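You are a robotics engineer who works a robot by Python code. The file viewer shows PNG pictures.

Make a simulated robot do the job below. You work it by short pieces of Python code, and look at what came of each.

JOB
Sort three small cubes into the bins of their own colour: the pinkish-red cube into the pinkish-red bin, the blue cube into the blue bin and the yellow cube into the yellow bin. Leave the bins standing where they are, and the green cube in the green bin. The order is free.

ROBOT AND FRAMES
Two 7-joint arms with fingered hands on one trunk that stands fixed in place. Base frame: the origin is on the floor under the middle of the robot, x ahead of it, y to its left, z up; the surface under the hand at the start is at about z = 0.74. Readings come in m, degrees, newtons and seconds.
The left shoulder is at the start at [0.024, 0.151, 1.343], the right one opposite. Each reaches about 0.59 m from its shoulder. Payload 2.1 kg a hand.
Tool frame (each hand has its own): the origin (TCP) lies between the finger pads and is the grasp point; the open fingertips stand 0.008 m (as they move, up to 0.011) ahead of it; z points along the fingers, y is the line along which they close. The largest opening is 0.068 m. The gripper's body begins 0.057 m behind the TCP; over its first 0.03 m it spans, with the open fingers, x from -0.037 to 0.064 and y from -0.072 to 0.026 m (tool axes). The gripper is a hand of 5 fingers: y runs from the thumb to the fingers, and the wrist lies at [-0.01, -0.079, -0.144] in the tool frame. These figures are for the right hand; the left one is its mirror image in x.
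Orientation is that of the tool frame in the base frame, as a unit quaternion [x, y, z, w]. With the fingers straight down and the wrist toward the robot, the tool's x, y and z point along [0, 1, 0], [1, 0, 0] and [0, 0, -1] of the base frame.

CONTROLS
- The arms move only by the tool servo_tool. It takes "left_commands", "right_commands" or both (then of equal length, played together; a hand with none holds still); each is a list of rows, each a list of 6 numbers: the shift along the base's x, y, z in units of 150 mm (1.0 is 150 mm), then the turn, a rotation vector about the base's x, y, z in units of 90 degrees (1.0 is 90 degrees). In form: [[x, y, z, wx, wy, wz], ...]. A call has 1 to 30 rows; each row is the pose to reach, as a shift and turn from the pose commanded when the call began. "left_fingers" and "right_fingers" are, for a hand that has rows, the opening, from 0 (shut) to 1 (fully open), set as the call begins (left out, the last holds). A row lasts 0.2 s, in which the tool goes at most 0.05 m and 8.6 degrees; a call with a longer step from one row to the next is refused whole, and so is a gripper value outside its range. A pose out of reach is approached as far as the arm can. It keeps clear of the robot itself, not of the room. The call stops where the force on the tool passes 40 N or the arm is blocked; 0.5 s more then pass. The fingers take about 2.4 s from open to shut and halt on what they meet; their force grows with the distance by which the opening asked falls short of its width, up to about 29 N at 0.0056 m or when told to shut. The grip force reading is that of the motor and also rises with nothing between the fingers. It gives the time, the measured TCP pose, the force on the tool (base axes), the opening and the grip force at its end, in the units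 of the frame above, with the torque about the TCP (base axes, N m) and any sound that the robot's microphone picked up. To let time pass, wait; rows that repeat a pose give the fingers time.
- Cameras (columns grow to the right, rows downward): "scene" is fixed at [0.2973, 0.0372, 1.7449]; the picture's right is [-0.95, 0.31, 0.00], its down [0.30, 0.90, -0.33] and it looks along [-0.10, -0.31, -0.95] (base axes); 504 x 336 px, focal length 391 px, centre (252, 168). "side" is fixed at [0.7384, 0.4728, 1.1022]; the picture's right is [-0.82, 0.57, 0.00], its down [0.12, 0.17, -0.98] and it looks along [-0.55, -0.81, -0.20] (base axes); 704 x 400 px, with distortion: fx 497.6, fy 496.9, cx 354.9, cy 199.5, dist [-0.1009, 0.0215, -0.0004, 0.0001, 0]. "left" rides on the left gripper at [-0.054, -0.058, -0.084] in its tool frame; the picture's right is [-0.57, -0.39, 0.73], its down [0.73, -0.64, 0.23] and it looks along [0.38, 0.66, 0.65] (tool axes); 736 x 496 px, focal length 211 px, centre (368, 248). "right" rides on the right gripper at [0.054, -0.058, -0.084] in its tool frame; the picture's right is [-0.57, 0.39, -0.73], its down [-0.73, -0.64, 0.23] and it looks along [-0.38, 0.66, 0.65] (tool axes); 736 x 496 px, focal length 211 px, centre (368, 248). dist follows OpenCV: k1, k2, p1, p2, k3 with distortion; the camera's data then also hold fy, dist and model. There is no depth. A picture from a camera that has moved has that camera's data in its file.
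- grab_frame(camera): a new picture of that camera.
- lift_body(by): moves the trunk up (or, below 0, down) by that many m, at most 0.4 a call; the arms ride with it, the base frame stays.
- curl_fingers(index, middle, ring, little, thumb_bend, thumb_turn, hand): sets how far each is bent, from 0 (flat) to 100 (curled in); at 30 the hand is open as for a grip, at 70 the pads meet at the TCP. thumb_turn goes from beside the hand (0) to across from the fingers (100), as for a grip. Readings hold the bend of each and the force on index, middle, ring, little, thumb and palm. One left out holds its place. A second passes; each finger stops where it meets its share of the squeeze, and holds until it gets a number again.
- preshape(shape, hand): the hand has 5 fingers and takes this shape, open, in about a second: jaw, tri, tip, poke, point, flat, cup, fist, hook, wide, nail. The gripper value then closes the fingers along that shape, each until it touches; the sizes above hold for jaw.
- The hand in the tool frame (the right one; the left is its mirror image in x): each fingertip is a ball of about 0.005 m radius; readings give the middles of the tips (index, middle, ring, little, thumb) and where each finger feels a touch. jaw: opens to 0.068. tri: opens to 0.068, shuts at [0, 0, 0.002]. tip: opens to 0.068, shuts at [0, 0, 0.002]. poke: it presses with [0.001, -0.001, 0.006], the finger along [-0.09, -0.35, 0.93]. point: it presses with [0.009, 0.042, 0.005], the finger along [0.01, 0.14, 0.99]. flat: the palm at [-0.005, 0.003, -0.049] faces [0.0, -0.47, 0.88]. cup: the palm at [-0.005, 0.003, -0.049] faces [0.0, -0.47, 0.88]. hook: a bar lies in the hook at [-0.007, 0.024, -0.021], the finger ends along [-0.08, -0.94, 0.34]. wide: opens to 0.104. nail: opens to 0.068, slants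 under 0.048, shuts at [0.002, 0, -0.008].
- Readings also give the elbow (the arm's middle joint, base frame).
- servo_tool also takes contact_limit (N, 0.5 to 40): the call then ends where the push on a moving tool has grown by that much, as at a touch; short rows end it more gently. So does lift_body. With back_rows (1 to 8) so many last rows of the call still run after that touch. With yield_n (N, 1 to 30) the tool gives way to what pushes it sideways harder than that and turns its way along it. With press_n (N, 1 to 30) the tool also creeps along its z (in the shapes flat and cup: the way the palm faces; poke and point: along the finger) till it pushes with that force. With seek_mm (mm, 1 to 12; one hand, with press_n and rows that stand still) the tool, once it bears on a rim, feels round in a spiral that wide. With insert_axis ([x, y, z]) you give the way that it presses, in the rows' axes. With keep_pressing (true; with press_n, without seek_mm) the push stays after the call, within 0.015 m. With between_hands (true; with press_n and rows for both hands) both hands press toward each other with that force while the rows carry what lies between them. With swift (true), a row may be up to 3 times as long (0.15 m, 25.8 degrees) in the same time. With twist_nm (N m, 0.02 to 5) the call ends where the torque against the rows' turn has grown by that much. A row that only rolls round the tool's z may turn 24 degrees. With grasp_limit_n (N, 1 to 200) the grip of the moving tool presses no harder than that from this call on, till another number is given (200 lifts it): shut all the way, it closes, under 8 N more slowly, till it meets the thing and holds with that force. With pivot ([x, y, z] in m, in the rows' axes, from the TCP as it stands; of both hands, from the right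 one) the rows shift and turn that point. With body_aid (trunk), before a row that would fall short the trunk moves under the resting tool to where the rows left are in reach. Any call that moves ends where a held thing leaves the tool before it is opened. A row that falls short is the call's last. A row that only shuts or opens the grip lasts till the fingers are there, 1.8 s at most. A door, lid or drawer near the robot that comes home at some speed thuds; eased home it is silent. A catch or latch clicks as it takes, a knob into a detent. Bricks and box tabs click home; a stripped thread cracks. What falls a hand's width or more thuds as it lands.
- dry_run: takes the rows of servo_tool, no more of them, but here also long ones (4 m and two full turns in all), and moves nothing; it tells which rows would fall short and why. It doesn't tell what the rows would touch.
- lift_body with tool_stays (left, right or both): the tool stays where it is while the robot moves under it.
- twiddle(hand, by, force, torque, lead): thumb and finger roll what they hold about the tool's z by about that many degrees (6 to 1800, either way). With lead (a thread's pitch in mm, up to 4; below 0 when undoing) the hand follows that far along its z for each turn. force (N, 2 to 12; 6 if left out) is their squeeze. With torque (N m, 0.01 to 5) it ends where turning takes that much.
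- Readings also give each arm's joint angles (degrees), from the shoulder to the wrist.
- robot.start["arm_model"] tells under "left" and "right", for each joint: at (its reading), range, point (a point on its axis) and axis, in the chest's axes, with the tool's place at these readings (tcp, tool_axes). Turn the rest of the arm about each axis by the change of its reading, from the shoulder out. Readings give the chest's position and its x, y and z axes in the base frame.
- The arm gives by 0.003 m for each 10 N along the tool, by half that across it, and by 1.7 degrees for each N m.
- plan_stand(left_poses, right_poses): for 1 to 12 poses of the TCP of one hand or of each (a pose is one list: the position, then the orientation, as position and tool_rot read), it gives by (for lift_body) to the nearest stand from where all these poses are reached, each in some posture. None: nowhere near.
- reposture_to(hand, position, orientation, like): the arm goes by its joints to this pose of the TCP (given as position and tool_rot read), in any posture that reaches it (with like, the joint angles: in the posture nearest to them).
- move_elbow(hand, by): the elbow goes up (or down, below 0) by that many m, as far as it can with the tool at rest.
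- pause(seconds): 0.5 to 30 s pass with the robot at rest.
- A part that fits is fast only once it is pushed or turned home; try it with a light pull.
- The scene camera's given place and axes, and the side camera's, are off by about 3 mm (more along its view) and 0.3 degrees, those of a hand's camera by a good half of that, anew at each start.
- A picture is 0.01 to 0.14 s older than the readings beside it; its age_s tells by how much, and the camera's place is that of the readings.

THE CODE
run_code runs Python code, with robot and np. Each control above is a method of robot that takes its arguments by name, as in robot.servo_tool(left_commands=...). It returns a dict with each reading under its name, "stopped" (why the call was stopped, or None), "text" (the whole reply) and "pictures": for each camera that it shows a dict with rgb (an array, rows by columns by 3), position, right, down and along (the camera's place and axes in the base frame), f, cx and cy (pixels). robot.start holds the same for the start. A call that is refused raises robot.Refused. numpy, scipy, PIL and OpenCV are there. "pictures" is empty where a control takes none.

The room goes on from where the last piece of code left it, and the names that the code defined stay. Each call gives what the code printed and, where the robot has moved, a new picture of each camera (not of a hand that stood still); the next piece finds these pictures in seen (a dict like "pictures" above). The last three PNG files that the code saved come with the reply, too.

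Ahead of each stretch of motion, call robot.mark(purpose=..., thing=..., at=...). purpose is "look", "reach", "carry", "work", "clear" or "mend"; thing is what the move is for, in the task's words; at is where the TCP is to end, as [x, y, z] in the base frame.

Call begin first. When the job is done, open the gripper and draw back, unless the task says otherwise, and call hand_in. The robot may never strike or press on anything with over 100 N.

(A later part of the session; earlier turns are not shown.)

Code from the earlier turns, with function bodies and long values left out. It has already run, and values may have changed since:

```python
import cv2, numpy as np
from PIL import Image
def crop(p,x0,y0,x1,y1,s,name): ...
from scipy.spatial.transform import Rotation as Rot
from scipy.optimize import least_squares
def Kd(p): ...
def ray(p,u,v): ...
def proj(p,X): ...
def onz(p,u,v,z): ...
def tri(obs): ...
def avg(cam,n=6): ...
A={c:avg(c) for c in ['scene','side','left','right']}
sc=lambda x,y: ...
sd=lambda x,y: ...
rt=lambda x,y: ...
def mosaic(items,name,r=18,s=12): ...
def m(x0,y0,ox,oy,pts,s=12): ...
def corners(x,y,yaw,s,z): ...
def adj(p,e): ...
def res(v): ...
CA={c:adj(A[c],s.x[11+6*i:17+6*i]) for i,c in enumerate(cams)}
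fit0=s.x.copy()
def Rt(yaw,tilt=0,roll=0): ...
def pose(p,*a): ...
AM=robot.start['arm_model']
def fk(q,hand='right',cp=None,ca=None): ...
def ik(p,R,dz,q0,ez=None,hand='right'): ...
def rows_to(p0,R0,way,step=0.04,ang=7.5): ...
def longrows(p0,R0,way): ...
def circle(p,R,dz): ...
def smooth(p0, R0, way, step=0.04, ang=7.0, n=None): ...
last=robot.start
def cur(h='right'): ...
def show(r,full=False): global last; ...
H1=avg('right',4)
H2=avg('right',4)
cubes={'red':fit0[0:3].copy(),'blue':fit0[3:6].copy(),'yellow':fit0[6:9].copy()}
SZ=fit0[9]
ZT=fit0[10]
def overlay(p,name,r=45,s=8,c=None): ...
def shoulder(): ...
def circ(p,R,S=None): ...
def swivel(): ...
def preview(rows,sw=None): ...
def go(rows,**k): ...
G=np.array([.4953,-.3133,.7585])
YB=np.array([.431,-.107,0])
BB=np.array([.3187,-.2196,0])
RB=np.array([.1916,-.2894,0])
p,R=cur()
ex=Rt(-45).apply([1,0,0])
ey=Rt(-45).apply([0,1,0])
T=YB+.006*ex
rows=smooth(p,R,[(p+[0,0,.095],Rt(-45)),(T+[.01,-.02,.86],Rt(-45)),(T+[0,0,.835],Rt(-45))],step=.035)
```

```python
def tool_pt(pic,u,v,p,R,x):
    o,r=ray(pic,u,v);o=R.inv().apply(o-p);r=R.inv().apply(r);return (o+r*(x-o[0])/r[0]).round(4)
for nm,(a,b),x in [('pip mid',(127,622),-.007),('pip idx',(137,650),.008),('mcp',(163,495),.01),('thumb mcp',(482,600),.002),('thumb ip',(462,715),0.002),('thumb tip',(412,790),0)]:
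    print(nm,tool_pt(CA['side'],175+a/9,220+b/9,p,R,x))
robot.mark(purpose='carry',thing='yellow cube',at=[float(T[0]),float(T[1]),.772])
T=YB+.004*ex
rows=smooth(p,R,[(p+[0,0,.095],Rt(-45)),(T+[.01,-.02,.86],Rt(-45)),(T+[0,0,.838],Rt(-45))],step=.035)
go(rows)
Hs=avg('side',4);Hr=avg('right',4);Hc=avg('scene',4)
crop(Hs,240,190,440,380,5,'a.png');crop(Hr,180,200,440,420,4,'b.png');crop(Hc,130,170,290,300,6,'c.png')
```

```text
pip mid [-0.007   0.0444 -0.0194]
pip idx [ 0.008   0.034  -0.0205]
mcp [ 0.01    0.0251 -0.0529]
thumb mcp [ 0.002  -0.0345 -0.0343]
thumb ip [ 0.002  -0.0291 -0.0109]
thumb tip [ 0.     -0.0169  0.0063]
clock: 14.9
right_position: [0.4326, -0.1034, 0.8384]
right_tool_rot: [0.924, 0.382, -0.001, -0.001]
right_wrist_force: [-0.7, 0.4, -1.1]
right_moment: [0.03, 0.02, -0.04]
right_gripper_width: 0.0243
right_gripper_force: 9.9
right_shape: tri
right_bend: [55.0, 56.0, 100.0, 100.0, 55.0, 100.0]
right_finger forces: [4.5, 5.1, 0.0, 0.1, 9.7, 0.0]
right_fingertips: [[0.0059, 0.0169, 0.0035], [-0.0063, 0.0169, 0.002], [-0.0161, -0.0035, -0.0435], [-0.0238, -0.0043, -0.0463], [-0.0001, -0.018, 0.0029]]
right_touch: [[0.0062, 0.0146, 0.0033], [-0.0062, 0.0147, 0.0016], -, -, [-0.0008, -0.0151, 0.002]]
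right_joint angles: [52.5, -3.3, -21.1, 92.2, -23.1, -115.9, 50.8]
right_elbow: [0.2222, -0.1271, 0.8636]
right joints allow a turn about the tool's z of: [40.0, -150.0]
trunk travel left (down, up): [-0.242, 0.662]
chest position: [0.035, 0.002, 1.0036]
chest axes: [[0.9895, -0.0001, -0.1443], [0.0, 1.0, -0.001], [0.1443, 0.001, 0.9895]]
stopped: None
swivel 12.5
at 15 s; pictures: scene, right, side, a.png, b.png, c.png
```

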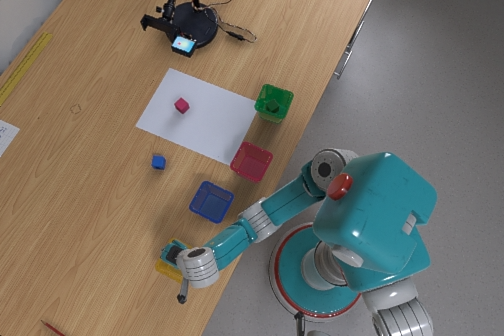

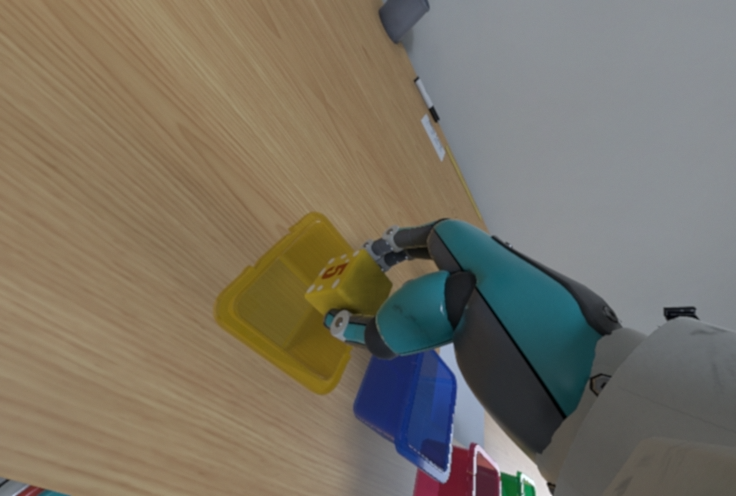

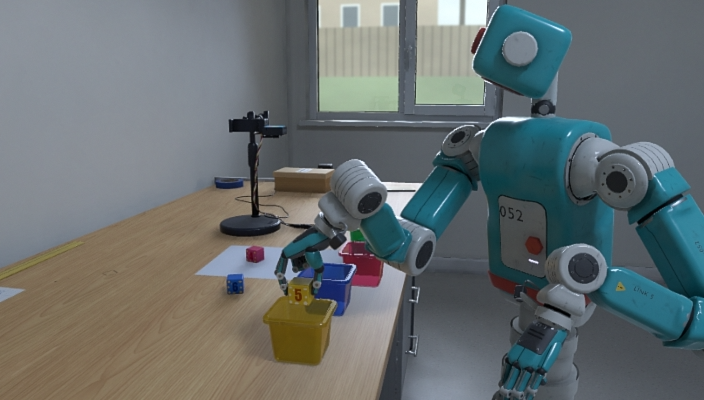

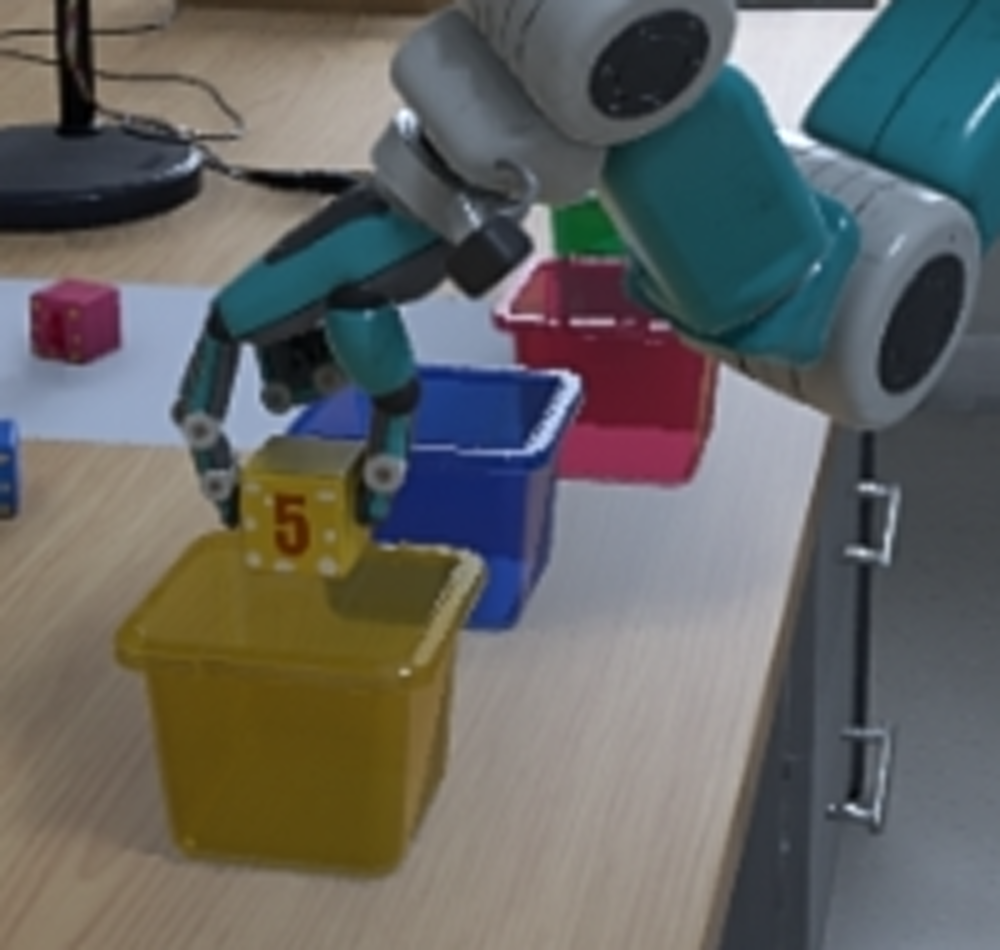

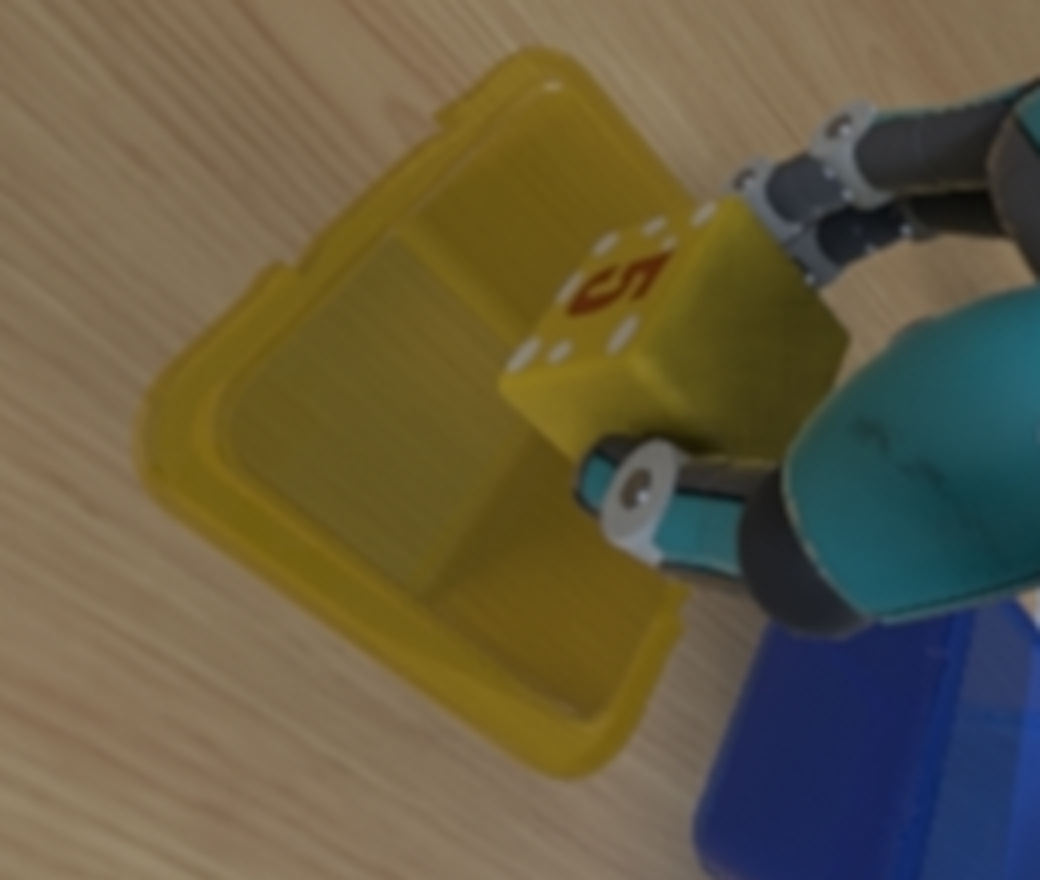

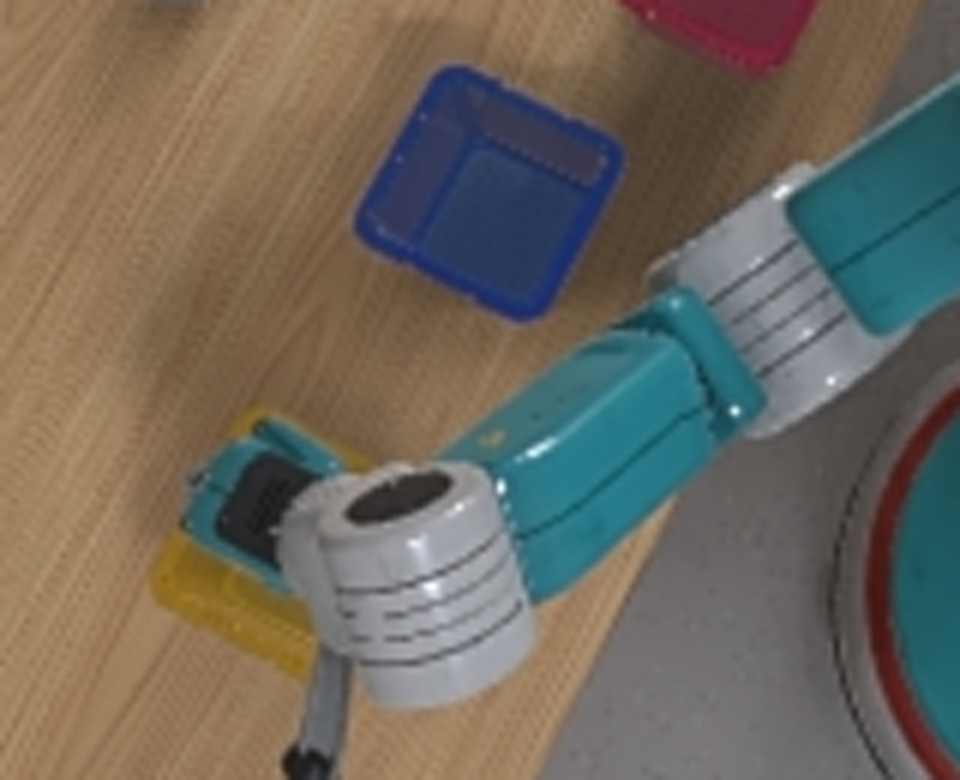

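```python
p,R=cur()
for nm,(a,b),x in [('pip mid',(170,412),-.007),('pip idx',(180,428),.008),('dip',(198,487),.006),('mcp',(208,315),.01),('thumb mcp',(420,392),.002),('thumb ip',(407,468),0.002),('thumb tip',(375,513),0),('cube l',(241,480),.0145),('cube r',(343,483),.0145),('cube b',(345,577),.0145)]:
    print(nm,tool_pt(CA['side'],240+a/5,190+b/5,p,R,x))
def rel(X):return np.round([(X-p)@ex,(X-p)@ey],4)
for nm,(a,b) in {'out+x':(470,90),'out+x2':(220,315),'out-y':(230,555),'out-y2':(480,735),'out+y':(640,135),'out-x':(665,665),'in-y':(400,598),'in-y2':(540,698),'in+y':(620,150),'in-x':(635,650),'in+x':(470,140),'in+x2':(270,335)}.items():
    print(nm,rel(onz(Hr,180+a/4,200+b/4,.808)))
for nm,(a,b) in {'floor':(402,232),'floor2':(420,590),'floor3':(215,425)}.items(): print(nm,rel(onz(Hr,180+a/4,200+b/4,.741)))
print(rel(YB))
print('pip idx tri',R.inv().apply(tri([(CA['side'],240+200/5,190+429/5),(Hr,180+841/4,200+127/4)])[0]-p))
print('thumb ip tri',R.inv().apply(tri([(CA['side'],240+383/5,190+471/5),(Hr,180+636/4,200+487/4)])[0]-p))
preview(longrows(p,R,[(p+[0,0,-.03],R),(p+[0,0,-.07],R)]))
crop(Hs,268,245,333,312,15,'a.png')
```

```text
pip mid [-0.007   0.0416 -0.0201]
pip idx [ 0.008   0.0333 -0.0215]
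dip [ 0.006   0.0295 -0.0036]
mcp [ 0.01    0.0232 -0.0554]
thumb mcp [ 0.002  -0.0335 -0.0344]
thumb ip [ 0.002  -0.0295 -0.0121]
thumb tip [ 0.     -0.0196  0.0027]
cube l [ 0.0145  0.014  -0.0102]
cube r [ 0.0145 -0.0149 -0.0116]
cube b [ 0.0145 -0.0148  0.0159]
out+x [0.0398 0.023 ]
out+x2 [ 0.0403 -0.026 ]
out-y [ 0.0201 -0.0447]
out-y2 [-0.0217 -0.0449]
out+y [0.013 0.045]
out-x [-0.0461 -0.0232]
in-y [-0.0007 -0.038 ]
in-y2 [-0.0275 -0.0374]
in+y [0.0142 0.0389]
in-x [-0.0392 -0.0244]
in+x [0.0343 0.0167]
in+x2 [ 0.0345 -0.024 ]
floor [0.0194 0.0308]
floor2 [-0.0346 -0.0225]
floor3 [ 0.0191 -0.0218]
[-0.0037  0.0014]
pip idx tri [ 0.00969975  0.02686951 -0.02228081]
thumb ip tri [ 0.00313798 -0.02372103 -0.01094147]
[ 0.433 -0.103  0.808] W [ 0.37  -0.055  0.953] 0.334 E [ 0.211 -0.13   0.85 ]
[ 0.433 -0.103  0.768] W [ 0.37  -0.055  0.913] 0.343 E [ 0.198 -0.132  0.837]
at 15 s; pictures: a.png
```

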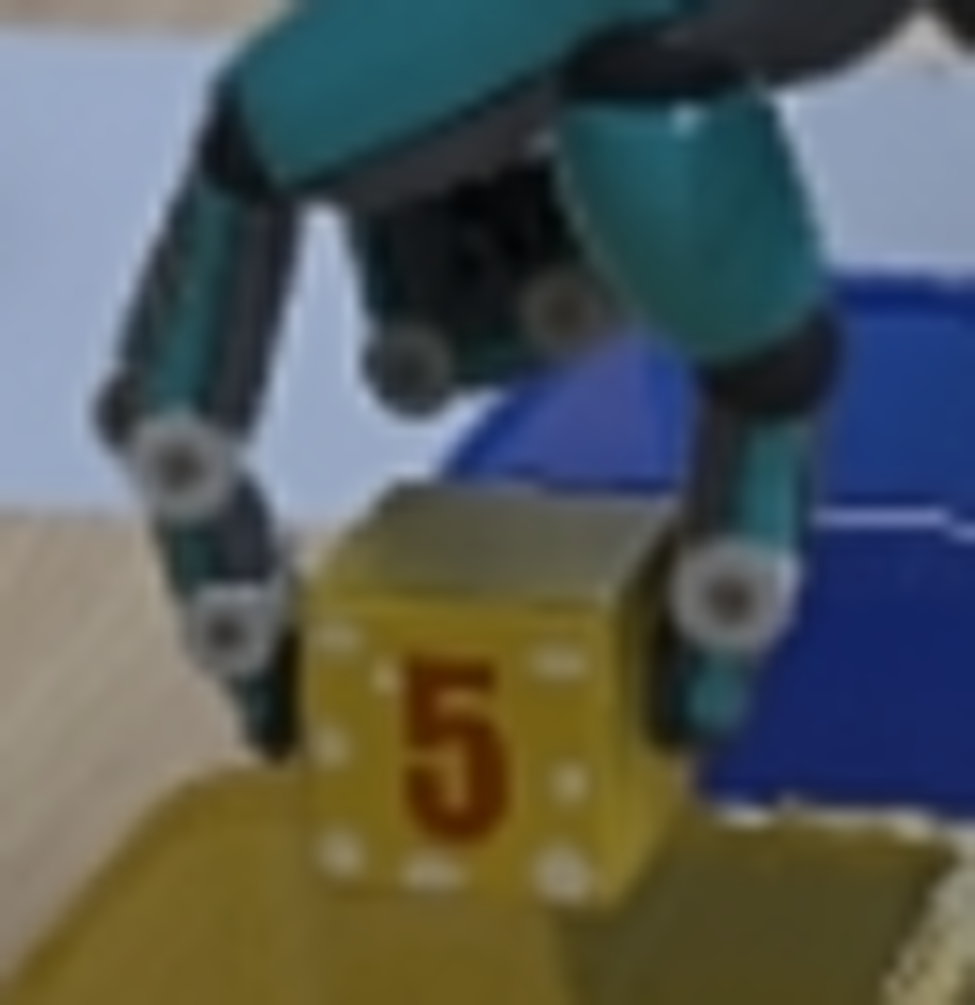

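```python
def ik2(p,R,sw,q0,cp=None,ca=None):
    cp=np.array(last['chest position']) if cp is None else cp;ca=last['chest axes'] if ca is None else ca
    S=cp+np.array(ca).T@np.array(AM['right']['point'][1])
    W,d,c,r,dn,out=circ(p,R,S);s_=np.radians(sw);E=c+r*(np.cos(s_)*dn+np.sin(s_)*out)
    def f(q):
        pts,T,_=fk(q,'right',cp,ca)
        return list((pts[-1]-p)*1000)+list(Rot.from_matrix(T@R.as_matrix().T).as_rotvec()*200)+list((q-q0)*0.003)+list((pts[3]-E)*100)
    s=least_squares(f,q0);pts,T,_=fk(s.x,'right',cp,ca)
    return s.x,pts
print(AM['right']['range'])
for sw in [60,72]:
    q=np.array(last['right_joint angles'])
    for P_,yaw in [(p,-45),(YB+[0,0,.76],0),(YB+[0,0,.83],0),((.424,-.25,.83),-12),((.424,-.384,.757),-24),((.424,-.384,.84),-24),(BB+[0,0,.84],0),(BB+[0,0,.76],0),((.32,-.35,.83),-30),((.32,-.45,.80),-60),((.321,-.531,.785),-60),((.321,-.531,.757),-60),((.27,-.40,.84),-75)]:
        q,pts=ik2(np.array(P_),Rt(yaw),sw,q);print(sw,np.round(P_,3),yaw,q.round(),'E',pts[3].round(3),'W',pts[5].round(3))
```

```text
[[-66.0, 170.0], [-23.0, 147.0], [-147.0, 147.0], [2.0, 144.0], [-164.0, 164.0], [-115.0, 115.0], [-172.0, 172.0]]
60 [ 0.433 -0.103  0.838] -45 [  74.   22.  -60.   91.   27. -113.   89.] E [ 0.249 -0.208  0.926] W [ 0.37  -0.054  0.982]
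60 [ 0.431 -0.107  0.76 ] 0 [ 56.  35. -55.  97.  29. -75.  50.] E [ 0.203 -0.254  0.883] W [ 0.352 -0.117  0.904]
60 [ 0.431 -0.107  0.83 ] 0 [ 66.  36. -53. 103.  38. -87.  49.] E [ 0.22  -0.259  0.913] W [ 0.352 -0.117  0.974]
60 [ 0.424 -0.25   0.83 ] -12 [ 51.  54. -32. 100.  43. -81.  38.] E [ 0.164 -0.315  0.915] W [ 0.344 -0.243  0.974]
60 [ 0.424 -0.384  0.757] -24 [ 43.  54. -23.  67.  44. -58.  21.] E [ 0.149 -0.318  0.903] W [ 0.348 -0.361  0.901]
60 [ 0.424 -0.384  0.84 ] -24 [ 55.  61. -27.  75.  50. -72.  23.] E [ 0.151 -0.333  0.939] W [ 0.348 -0.361  0.984]
60 [ 0.319 -0.22   0.84 ] 0 [ 15.  61.   2. 136.  50. -88.  38.] E [ 0.09  -0.338  0.9  ] W [ 0.24  -0.229  0.984]
60 [ 0.319 -0.22   0.76 ] 0 [  1.  52.  -3. 129.  34. -74.  33.] E [ 0.061 -0.32   0.866] W [ 0.24  -0.229  0.904]
60 [ 0.32 -0.35  0.83] -30 [ -2.  61.  25. 118.  44. -85.  40.] E [ 0.057 -0.344  0.904] W [ 0.246 -0.319  0.974]
60 [ 0.32 -0.45  0.8 ] -60 [  8.  62.  15.  91.  32. -82.  52.] E [ 0.077 -0.343  0.906] W [ 0.272 -0.386  0.944]
60 [ 0.321 -0.531  0.785] -60 [ 30.  65.  -1.  55.  39. -62.  33.] E [ 0.11  -0.345  0.927] W [ 0.273 -0.467  0.929]
60 [ 0.321 -0.531  0.757] -60 [ 31.  62.  -3.  50.  38. -57.  33.] E [ 0.116 -0.34   0.917] W [ 0.273 -0.467  0.901]
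60 [ 0.27 -0.4   0.84] -75 [  -6.   62.   30.  118.   32. -108.   74.] E [ 0.052 -0.346  0.909] W [ 0.24  -0.326  0.984]
72 [ 0.433 -0.103  0.838] -45 [  82.   25.  -72.   91.   38. -109.   97.] E [ 0.254 -0.218  0.951] W [ 0.37  -0.054  0.982]
72 [ 0.431 -0.107  0.76 ] 0 [ 65.  39. -69.  97.  34. -70.  58.] E [ 0.213 -0.265  0.908] W [ 0.352 -0.117  0.904]
72 [ 0.431 -0.107  0.83 ] 0 [ 76.  40. -67. 103.  44. -81.  57.] E [ 0.224 -0.271  0.941] W [ 0.352 -0.117  0.974]
72 [ 0.424 -0.25   0.83 ] -12 [ 62.  61. -49. 100.  49. -74.  45.] E [ 0.162 -0.328  0.942] W [ 0.344 -0.243  0.974]
72 [ 0.424 -0.384  0.757] -24 [ 49.  60. -38.  67.  51. -53.  27.] E [ 0.148 -0.327  0.921] W [ 0.348 -0.361  0.901]
72 [ 0.424 -0.384  0.84 ] -24 [ 64.  67. -45.  75.  58. -66.  28.] E [ 0.147 -0.341  0.959] W [ 0.348 -0.361  0.984]
72 [ 0.319 -0.22   0.84 ] 0 [ 15.  71.  -4. 136.  53. -79.  45.] E [ 0.086 -0.354  0.935] W [ 0.24  -0.229  0.984]
72 [ 0.319 -0.22   0.76 ] 0 [  3.  63. -10. 129.  35. -67.  43.] E [ 0.069 -0.339  0.896] W [ 0.24  -0.229  0.904]
72 [ 0.32 -0.35  0.83] -30 [-13.  70.  28. 118.  49. -77.  48.] E [ 0.051 -0.357  0.935] W [ 0.246 -0.319  0.974]
72 [ 0.32 -0.45  0.8 ] -60 [  4.  70.  11.  91.  39. -76.  60.] E [ 0.072 -0.354  0.931] W [ 0.272 -0.386  0.944]
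72 [ 0.321 -0.531  0.785] -60 [ 32.  71. -14.  55.  47. -58.  38.] E [ 0.107 -0.351  0.941] W [ 0.273 -0.467  0.929]
72 [ 0.321 -0.531  0.757] -60 [ 33.  67. -16.  50.  46. -53.  38.] E [ 0.113 -0.346  0.929] W [ 0.273 -0.467  0.901]
72 [ 0.27 -0.4   0.84] -75 [ 161.  109. -144.  118.   40. -102.   83.] E [ 0.044 -0.358  0.941] W [ 0.24  -0.326  0.984]
at 15 s; pictures: none, as the robot has not moved
```

```python
YC=p-.0031*ex+.0006*ey;YC[2]=0;print(YC)
T=YC+Rt(0).apply([.0025,-.004,0])
robot.mark(purpose='carry',thing='yellow cube',at=[float(T[0]),float(T[1]),.759])
show(robot.move_elbow(hand='right',by=.09));print(swivel())
rows=smooth(*cur(),[(T+[0,0,.812],Rt(0)),(T+[0,0,.795],Rt(0))],step=.015,ang=7.5)
preview(rows)
go(rows)
Hs=avg('side',4);Hr=avg('right',4)
crop(Hs,240,190,440,380,5,'a.png');crop(Hr,160,160,460,440,3.5,'b.png')
```

```text
[ 0.43083223 -0.1060163   0.        ]
clock: 15.3
right_position: [0.4317, -0.1045, 0.8384]
right_tool_rot: [0.924, 0.382, -0.001, -0.001]
right_wrist_force: [0.0, 1.3, 0.4]
right_moment: [0.02, 0.01, 0.02]
right_gripper_width: 0.0243
right_gripper_force: 9.8
right_shape: tri
right_bend: [55.0, 56.0, 100.0, 100.0, 55.0, 100.0]
right_finger forces: [4.5, 5.3, 0.0, 0.1, 9.7, 0.0]
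right_fingertips: [[0.0059, 0.0169, 0.0035], [-0.0063, 0.0169, 0.002], [-0.0161, -0.0035, -0.0435], [-0.0238, -0.0043, -0.0463], [-0.0001, -0.018, 0.0029]]
right_touch: [[0.0059, 0.015, 0.0029], [-0.0061, 0.0145, 0.002], -, -, [-0.001, -0.0152, 0.0008]]
right_joint angles: [52.4, -3.3, -21.1, 92.0, -23.0, -115.8, 50.8]
right_elbow: [0.2209, -0.1305, 0.8613]
right hand out of reach, approached as far as the arm can: row 1
trunk travel left (down, up): [-0.242, 0.662]
chest position: [0.035, 0.002, 1.0036]
chest axes: [[0.9895, -0.0001, -0.1443], [0.0, 1.0, -0.001], [0.1443, 0.0009, 0.9895]]
stopped: None
13.286075777211861
[ 0.431 -0.104  0.836] W [ 0.366 -0.06   0.981] 0.326 E [ 0.22  -0.132  0.86 ]
[ 0.431 -0.104  0.832] W [ 0.36  -0.068  0.976] 0.319 E [ 0.215 -0.138  0.853]
[ 0.43  -0.104  0.827] W [ 0.355 -0.076  0.971] 0.313 E [ 0.209 -0.144  0.847]
[ 0.429 -0.104  0.822] W [ 0.352 -0.086  0.966] 0.308 E [ 0.204 -0.15   0.842]
[ 0.428 -0.104  0.817] W [ 0.349 -0.095  0.961] 0.304 E [ 0.199 -0.156  0.838]
[ 0.428 -0.104  0.809] W [ 0.348 -0.105  0.953] 0.302 E [ 0.194 -0.161  0.834]
[ 0.427 -0.104  0.801] W [ 0.348 -0.112  0.945] 0.303 E [ 0.189 -0.165  0.83 ]
[ 0.427 -0.104  0.795] W [ 0.348 -0.114  0.939] 0.304 E [ 0.186 -0.166  0.828]
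clock: 17.9
right_position: [0.4295, -0.1046, 0.7956]
right_tool_rot: [0.708, 0.706, 0.0, -0.001]
right_wrist_force: [-0.9, 0.0, 0.4]
right_moment: [-0.03, 0.0, -0.05]
right_gripper_width: 0.0243
right_gripper_force: 9.4
right_shape: tri
right_bend: [55.0, 56.0, 100.0, 100.0, 55.0, 100.0]
right_finger forces: [4.7, 5.0, 0.0, 0.0, 9.6, 0.0]
right_fingertips: [[0.0059, 0.0169, 0.0035], [-0.0063, 0.0169, 0.002], [-0.017, -0.0027, -0.0432], [-0.0238, -0.0043, -0.0463], [0.0005, -0.0177, 0.0022]]
right_touch: [[0.0067, 0.0155, 0.0029], [-0.0062, 0.0153, 0.0022], -, -, [-0.0003, -0.0149, 0.0019]]
right_joint angles: [43.4, 16.2, -25.2, 102.4, 13.9, -93.6, 27.6]
right_elbow: [0.1939, -0.2043, 0.8421]
right joints allow a turn about the tool's z of: [110.0, -110.0]
trunk travel left (down, up): [-0.242, 0.662]
chest position: [0.0348, 0.0015, 1.0035]
chest axes: [[0.9895, -0.0001, -0.1443], [0.0, 1.0, -0.0005], [0.1443, 0.0005, 0.9895]]
stopped: None
swivel 29.2
at 18 s; pictures: scene, right, side, a.png, b.png
```

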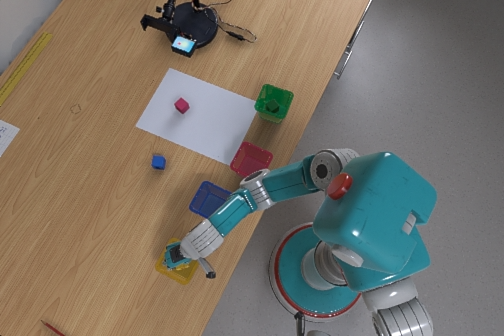

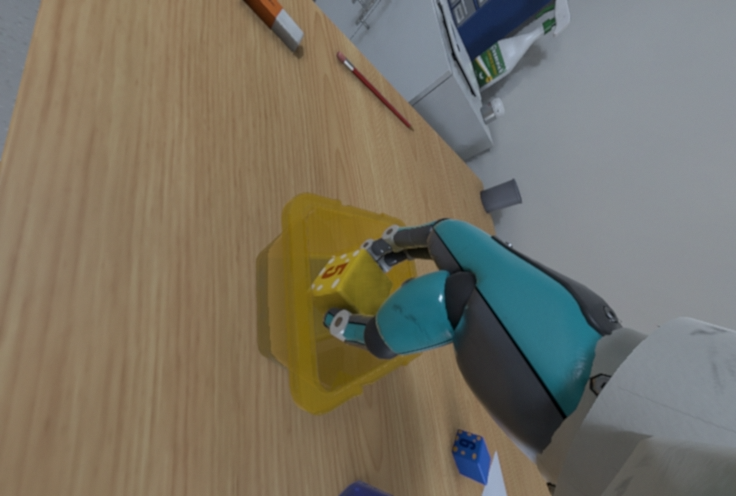

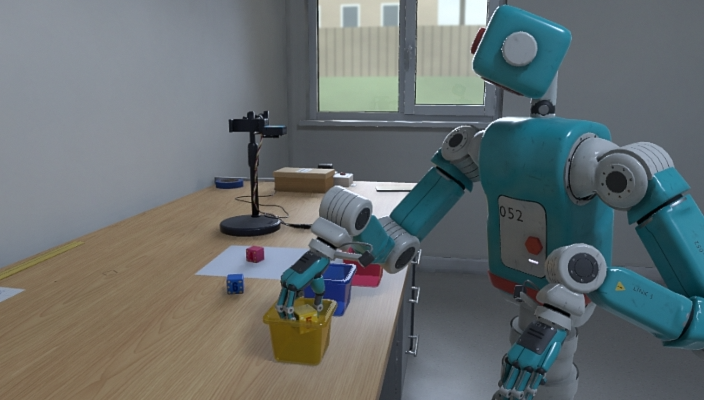

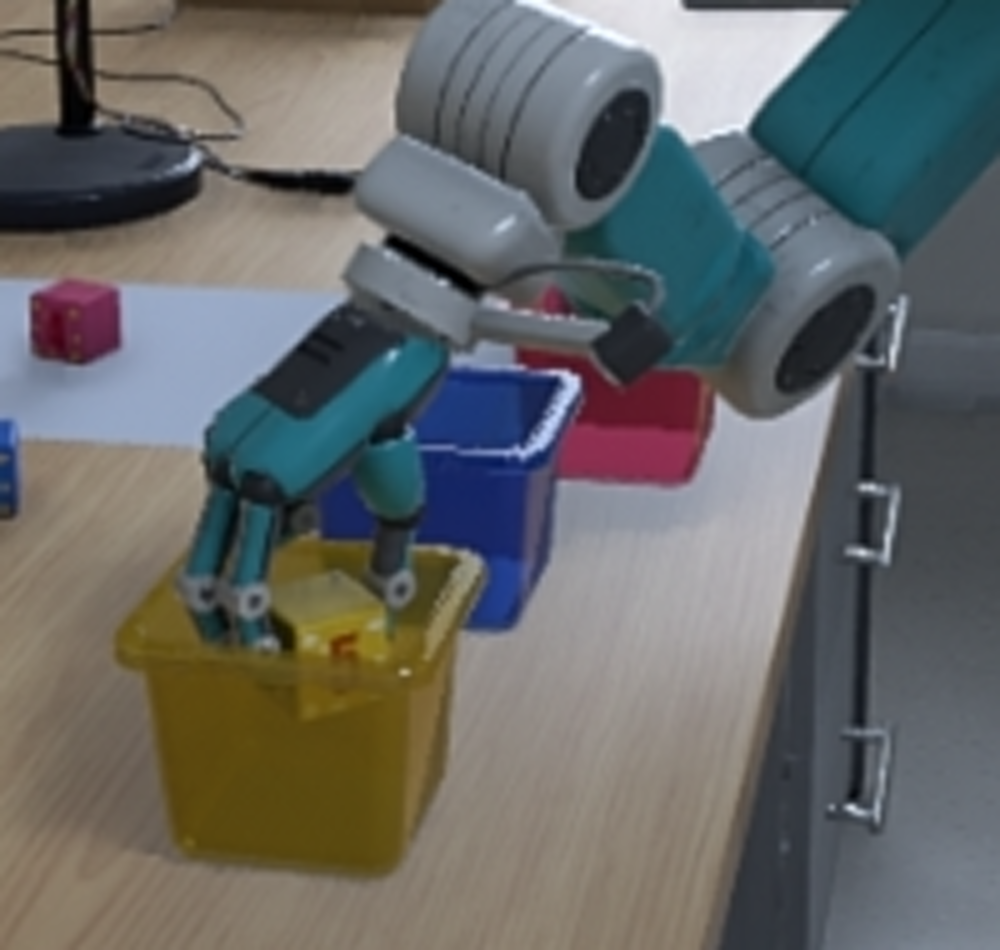

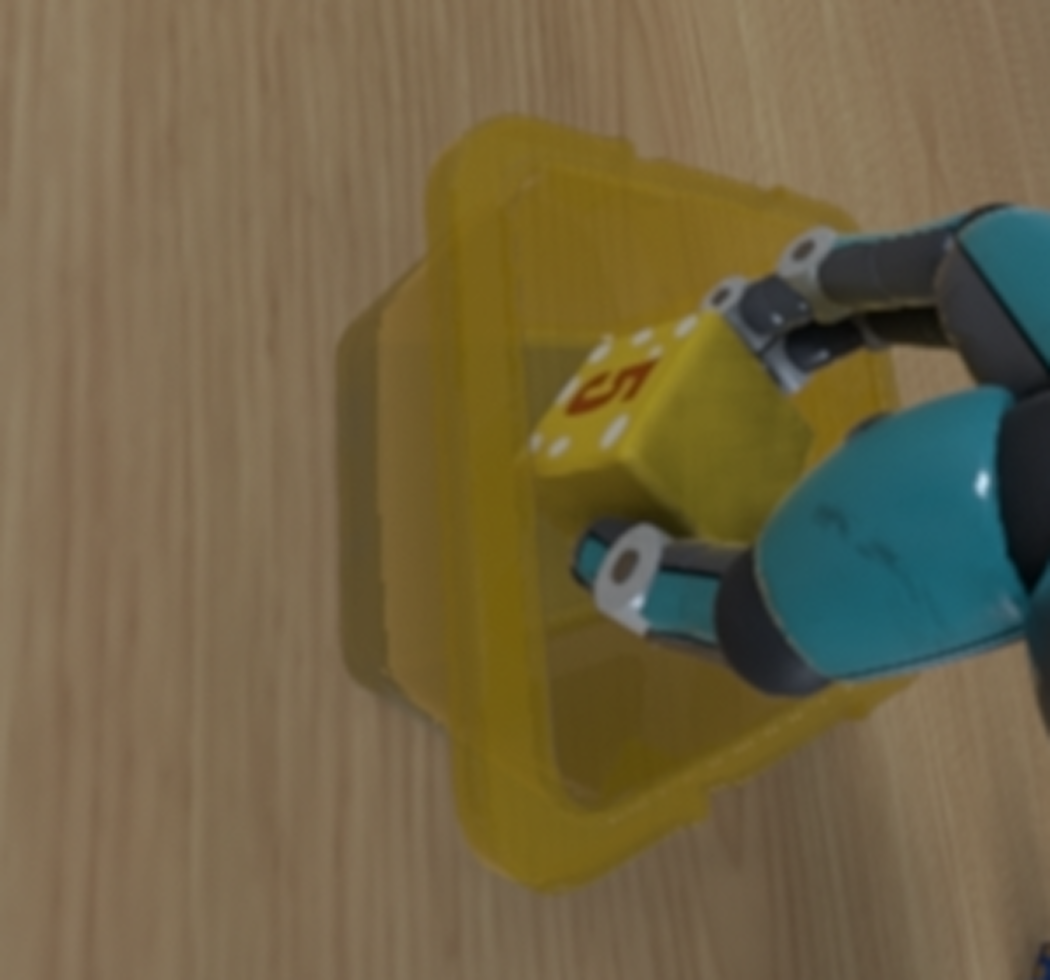

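```python
def arm_pts(E,W,S,Rr=.036,hl=.039):
    f=(W-E)/np.linalg.norm(W-E);ua=(E-S)/np.linalg.norm(E-S);a=np.cross(ua,f);a/=np.linalg.norm(a);o=np.cross(f,a)  # o: outside of the bend
    pts=[]
    for h,r_ in [(-hl,Rr-.008),(-hl+.007,Rr),(-.016,Rr),(0,Rr),(.016,Rr),(hl-.007,Rr),(hl,Rr-.008)]:
        for t in np.linspace(0,2*np.pi,32,endpoint=False):pts.append(E+h*a+r_*(np.cos(t)*f+np.sin(t)*o))
    for l,d_ in [(.03,.030),(.045,.035),(.064,.041),(.08,.041),(.1,.04),(.12,.038),(.14,.036),(.165,.034)]:
        for h in np.linspace(-.028,.028,5):pts.append(E+l*f+d_*o+h*a)
        for h in(-.028,.028):
            for dd in(.02,.04,.06):pts.append(E+l*f+(d_-dd)*o+h*a)
    return np.array(pts)
def bin_clear(pts,c,zt=.809):
    q=np.abs(np.stack([(pts-c)@ex,(pts-c)@ey],1))-(np.array([.0435,.045])-.01)
    dxy=np.linalg.norm(np.maximum(q,0),axis=1)+np.minimum(q.max(1),0)-.01;dz=pts[:,2]-zt
    d=np.hypot(np.maximum(dxy,0),np.maximum(dz,0))+np.minimum(np.maximum(dxy,dz),0)
    return round(float(d.min()),4)
GB=onz(CA['scene'],273.5,102,.808);GB[2]=0;print(GB)
def clear(p,R,sw,S=None):
    S=shoulder() if S is None else S
    W,d,c,r,dn,out=circ(p,R,S);s_=np.radians(sw);E=c+(r+.002)*(np.cos(s_)*dn+np.sin(s_)*out)
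    pts=arm_pts(E,W,S);return E.round(3),[bin_clear(pts,b) for b in(YC,BB,RB,GB)]
p,R=cur();W=circ(p,R)[0];E=np.array(last['right_elbow']);pts=arm_pts(E,W,shoulder())
print('now',[bin_clear(pts,b) for b in(YC,BB,RB,GB)])
for sw in[20,29,35,40,45,50,60,70,80]:print(sw,clear(p,R,sw),clear(p-[0,0,.037],R,sw))
Hc=avg('scene',6)
def draw(pic,cam,pts,x0,y0,x1,y1,s):
    im=cv2.resize(pic['rgb'][y0:y1,x0:x1],None,fx=s,fy=s,interpolation=cv2.INTER_CUBIC)
    if pts is not None:
        for q in proj(cam,pts):cv2.circle(im,tuple(((q-[x0,y0])*s).round().astype(int).tolist()),1,(255,255,0),-1)
    return im
Image.fromarray(draw(Hs,CA['side'],pts,310,190,440,320,8)).save('a.png')
Image.fromarray(np.hstack([draw(Hc,CA['scene'],pts,180,130,300,250,6),draw(A['scene'],None,None,180,130,300,250,6)])).save('b.png')
```

```text
[ 0.08209685 -0.43276784  0.        ]
now [0.0826, 0.0357, 0.0089, 0.1578]
20 (array([ 0.19 , -0.183,  0.832]), [0.0819, 0.0333, 0.0055, 0.1723]) (array([ 0.176, -0.183,  0.821]), [0.0603, 0.0204, 0.004, 0.1651])
29 (array([ 0.195, -0.204,  0.842]), [0.0825, 0.0356, 0.0089, 0.1586]) (array([ 0.181, -0.203,  0.83 ]), [0.0603, 0.021, -0.0012, 0.1507])
35 (array([ 0.198, -0.217,  0.85 ]), [0.0834, 0.0338, 0.0067, 0.1533]) (array([ 0.185, -0.215,  0.838]), [0.0613, 0.0216, -0.0015, 0.1447])
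40 (array([ 0.2  , -0.227,  0.857]), [0.0848, 0.0327, 0.0049, 0.1516]) (array([ 0.188, -0.225,  0.845]), [0.0627, 0.0212, -0.0024, 0.1424])
45 (array([ 0.203, -0.236,  0.866]), [0.0868, 0.0343, 0.0089, 0.1524]) (array([ 0.192, -0.233,  0.853]), [0.0645, 0.0202, -0.0037, 0.1429])
50 (array([ 0.206, -0.244,  0.875]), [0.0892, 0.0395, 0.0186, 0.1539]) (array([ 0.196, -0.241,  0.862]), [0.0667, 0.0198, 0.0047, 0.1446])
60 (array([ 0.212, -0.258,  0.896]), [0.0955, 0.0562, 0.039, 0.1517]) (array([ 0.203, -0.255,  0.881]), [0.0723, 0.0328, 0.0239, 0.1427])
70 (array([ 0.218, -0.269,  0.919]), [0.1028, 0.0751, 0.063, 0.1551]) (array([ 0.212, -0.265,  0.902]), [0.0788, 0.0499, 0.0458, 0.1451])
80 (array([ 0.223, -0.275,  0.943]), [0.1108, 0.0949, 0.0891, 0.1671]) (array([ 0.22 , -0.27 ,  0.925]), [0.0856, 0.0616, 0.0697, 0.1567])
at 18 s; pictures: a.png, b.png
```

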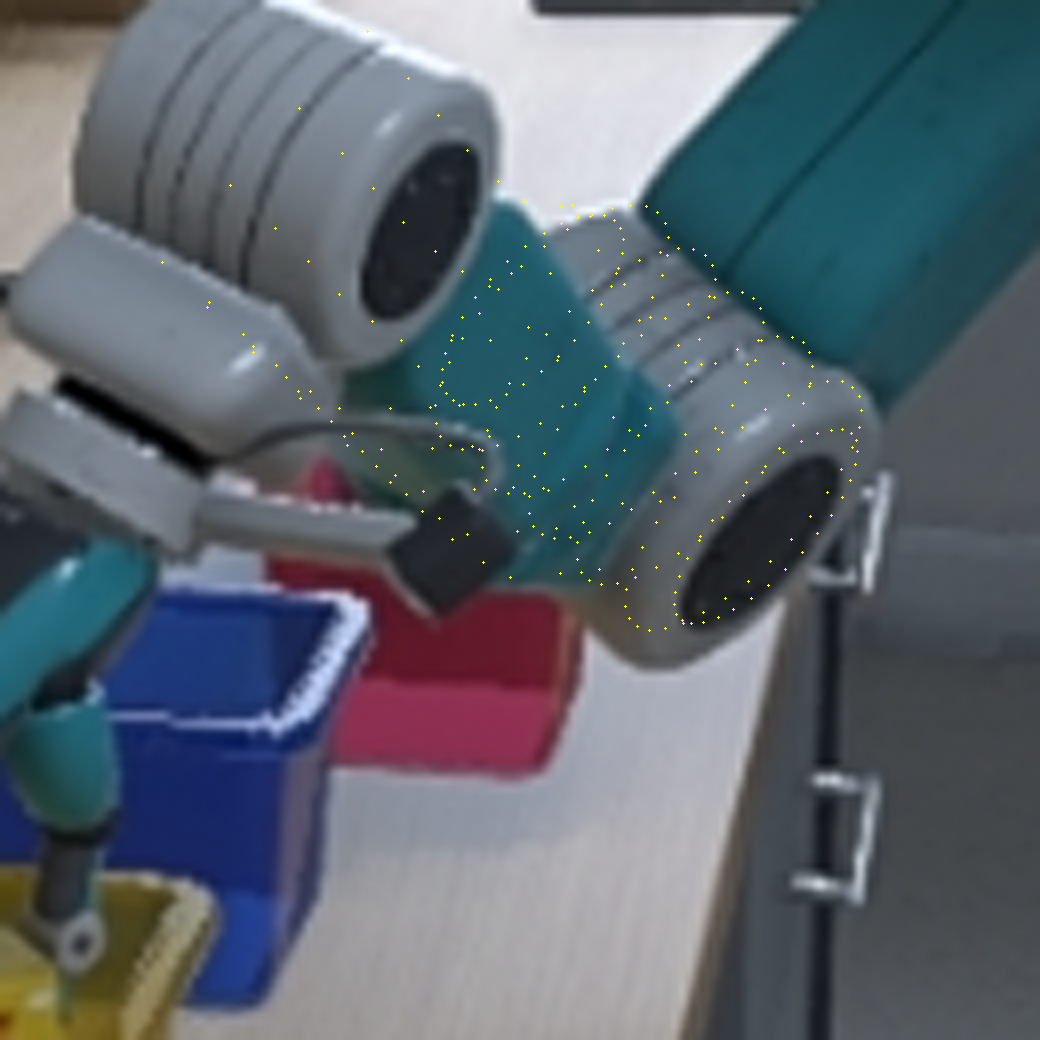

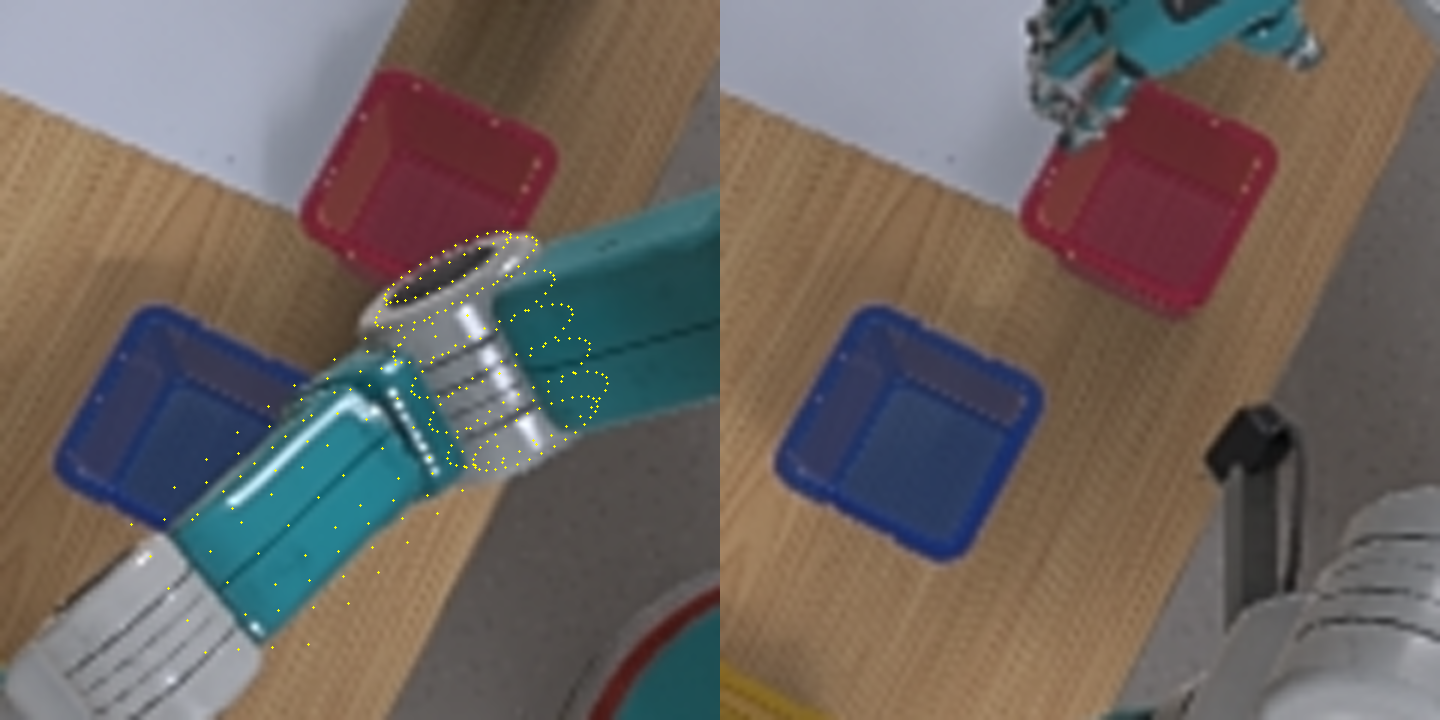

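```python
arm_pts.__defaults__=(.041,.042)
show(robot.lift_body(by=.04,tool_stays='right'));print(swivel(),shoulder())
def now_clear():
    p,R=cur();pts=arm_pts(np.array(last['right_elbow']),circ(p,R)[0],shoulder());return [bin_clear(pts,b) for b in(YC,BB,RB,GB)]
p,R=cur();print(now_clear())
for sw in[20,29,40,50,60,70]:print(sw,clear(p,R,sw),clear(p-[0,0,.037],R,sw))
for P_,a in [(YB+[0,0,.83],(0,)),((.424,-.25,.83),(-12,)),((.424,-.384,.757),(-24,)),(BB+[0,0,.84],(0,)),(BB+[0,0,.76],(0,)),(BB+[0,0,.84],(-90,)),(BB+[0,0,.76],(-90,)),((.32,-.35,.83),(-30,)),((.32,-.45,.80),(-60,8)),((.321,-.531,.757),(-60,8))]:
    print(np.round(P_,3),a,round(circ(P_,Rt(*a))[1],3),[(sw,min(clear(np.array(P_),Rt(*a),sw)[1])) for sw in(15,30,45,60,75)])
```

```text
clock: 19.3
right_position: [0.4298, -0.1048, 0.7952]
right_tool_rot: [0.708, 0.706, 0.0, -0.001]
right_wrist_force: [-0.3, -0.1, 0.7]
right_moment: [-0.02, 0.0, -0.01]
right_gripper_width: 0.0243
right_gripper_force: 9.6
right_shape: tri
right_bend: [55.0, 56.0, 100.0, 100.0, 55.0, 100.0]
right_finger forces: [4.6, 5.0, 0.0, 0.1, 9.6, 0.0]
right_fingertips: [[0.0059, 0.0169, 0.0035], [-0.0063, 0.0169, 0.002], [-0.017, -0.0027, -0.0432], [-0.0238, -0.0043, -0.0463], [0.0005, -0.0177, 0.0022]]
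right_touch: [[0.0059, 0.0145, 0.0032], [-0.0058, 0.0148, 0.002], -, -, [0.0002, -0.0152, 0.002]]
right_joint angles: [38.3, 16.3, -27.0, 96.0, 11.9, -83.6, 27.9]
right_elbow: [0.1744, -0.2037, 0.8715]
trunk travel left (down, up): [-0.282, 0.622]
chest position: [0.0312, 0.0001, 1.0433]
chest axes: [[0.9926, -0.0001, -0.121], [0.0, 1.0, -0.0004], [0.121, 0.0004, 0.9926]]
stopped: None
29.082787581679046 [ 0.0486189  -0.14880159  1.0416391 ]
[0.091, 0.0561, 0.0288, 0.151]
20 (array([ 0.174, -0.183,  0.863]), [0.0897, 0.054, 0.0264, 0.1648]) (array([ 0.163, -0.181,  0.855]), [0.0699, 0.0407, 0.0212, 0.1605])
29 (array([ 0.179, -0.202,  0.871]), [0.0895, 0.0555, 0.0282, 0.1544]) (array([ 0.169, -0.199,  0.863]), [0.0699, 0.0431, 0.0249, 0.1497])
40 (array([ 0.186, -0.224,  0.886]), [0.0916, 0.0528, 0.025, 0.153]) (array([ 0.177, -0.219,  0.876]), [0.0719, 0.0426, 0.0241, 0.1475])
50 (array([ 0.194, -0.24 ,  0.902]), [0.0955, 0.0578, 0.0393, 0.1546]) (array([ 0.186, -0.235,  0.891]), [0.0752, 0.0411, 0.0281, 0.1501])
60 (array([ 0.202, -0.253,  0.921]), [0.101, 0.0714, 0.0584, 0.1522]) (array([ 0.195, -0.247,  0.908]), [0.0798, 0.0494, 0.0454, 0.1468])
70 (array([ 0.21 , -0.263,  0.942]), [0.1078, 0.0882, 0.0802, 0.1598]) (array([ 0.205, -0.255,  0.927]), [0.0853, 0.0576, 0.0647, 0.1522])
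[ 0.431 -0.107  0.83 ] (0,) 0.312 [(15, 0.0329), (30, 0.0356), (45, 0.0429), (60, 0.0727), (75, 0.1093)]
[ 0.424 -0.25   0.83 ] (-12,) 0.318 [(15, 0.0235), (30, 0.0242), (45, 0.045), (60, 0.0743), (75, 0.1107)]
[ 0.424 -0.384  0.757] (-24,) 0.393 [(15, 0.0381), (30, 0.0413), (45, 0.0514), (60, 0.0651), (75, 0.0836)]
[ 0.319 -0.22   0.84 ] (0,) 0.215 [(15, 0.0279), (30, 0.0289), (45, 0.0406), (60, 0.0653), (75, 0.1026)]
[ 0.319 -0.22   0.76 ] (0,) 0.249 [(15, 0.0273), (30, 0.028), (45, 0.0278), (60, 0.0398), (75, 0.0573)]
[ 0.319 -0.22   0.84 ] (-90,) 0.267 [(15, 0.0176), (30, 0.0198), (45, 0.0325), (60, 0.0668), (75, 0.1084)]
[ 0.319 -0.22   0.76 ] (-90,) 0.294 [(15, 0.0285), (30, 0.0173), (45, 0.0167), (60, 0.0368), (75, 0.0594)]
[ 0.32 -0.35  0.83] (-30,) 0.27 [(15, 0.0223), (30, 0.0276), (45, 0.06), (60, 0.0713), (75, 0.1054)]
[ 0.32 -0.45  0.8 ] (-60, 8) 0.327 [(15, 0.0163), (30, 0.0247), (45, 0.0532), (60, 0.0653), (75, 0.0907)]
[ 0.321 -0.531  0.757] (-60, 8) 0.401 [(15, 0.0398), (30, 0.0436), (45, 0.0598), (60, 0.0683), (75, 0.0734)]
at 19 s; pictures: scene, left, side
```

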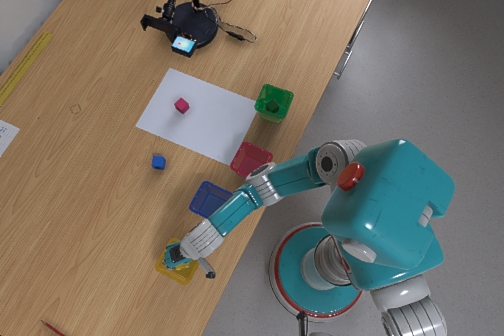

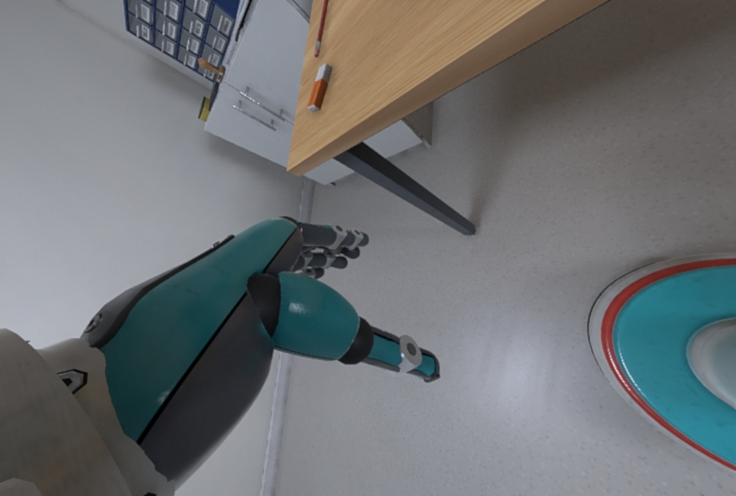

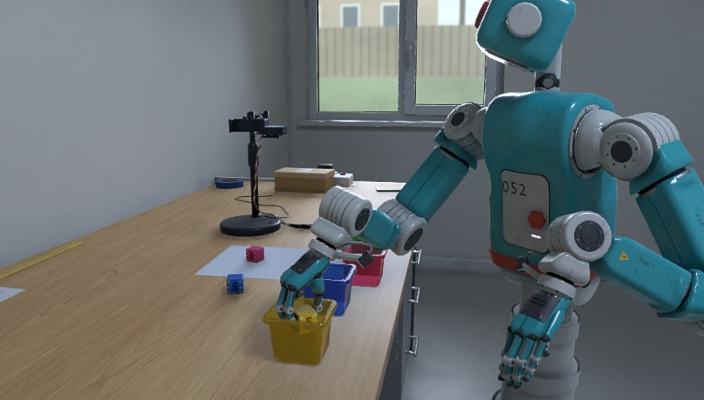

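```python
for nm,(a,b) in {'in-y':(520,400),'in-y2':(548,700),'in+x':(620,185),'in-x':(700,775),'out-y':(440,500),'out+x':(590,128),'out-x':(650,852)}.items():
    X=onz(Hr,160+a/3.5,160+b/3.5,.808);print(nm,np.round([(X-YC)@ex,(X-YC)@ey],4))
rows=smooth(*cur(),[(T+[0,0,.787],Rt(0)),(T+[0,0,.778],Rt(0)),(T+[0,0,.759],Rt(0))],step=.005)
go(rows,contact_limit=3)
print(now_clear())
Hs=avg('side',4);Hr=avg('right',4)
crop(Hs,250,250,360,380,8,'a.png');crop(Hr,160,160,500,496,3,'b.png')
```

```text
in-y [ 0.0065 -0.0386]
in-y2 [-0.0252 -0.0378]
in+x [ 0.0359 -0.0205]
in-x [-0.0398 -0.0176]
out-y [-0.0033 -0.0485]
out+x [ 0.0433 -0.0248]
out-x [-0.0444 -0.0263]
clock: 21.4
right_position: [0.427, -0.1021, 0.7591]
right_tool_rot: [0.705, 0.709, 0.001, 0.002]
right_wrist_force: [0.3, -0.4, -0.4]
right_moment: [-0.02, 0.03, 0.0]
right_gripper_width: 0.0243
right_gripper_force: 9.9
right_shape: tri
right_bend: [55.0, 56.0, 100.0, 100.0, 55.0, 100.0]
right_finger forces: [4.6, 5.0, 0.0, 0.1, 9.7, 0.0]
right_fingertips: [[0.0059, 0.0169, 0.0035], [-0.0063, 0.0169, 0.002], [-0.017, -0.0027, -0.0432], [-0.0238, -0.0043, -0.0463], [0.0005, -0.0177, 0.0022]]
right_touch: [[0.0062, 0.0152, 0.0028], [-0.0063, 0.0149, 0.0017], -, -, [-0.0003, -0.0155, 0.0019]]
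right_joint angles: [34.2, 16.1, -28.3, 91.8, 9.4, -75.3, 28.3]
right_elbow: [0.1643, -0.2024, 0.8621]
right joints allow a turn about the tool's z of: [90.0, -90.0]
trunk travel left (down, up): [-0.282, 0.622]
chest position: [0.0311, 0.0002, 1.0434]
chest axes: [[0.9927, -0.0001, -0.1209], [0.0, 1.0, -0.0004], [0.1209, 0.0004, 0.9927]]
stopped: None
swivel 29.8
[0.0745, 0.0439, 0.0244, 0.145]
at 21 s; pictures: scene, right, side, a.png, b.png
```

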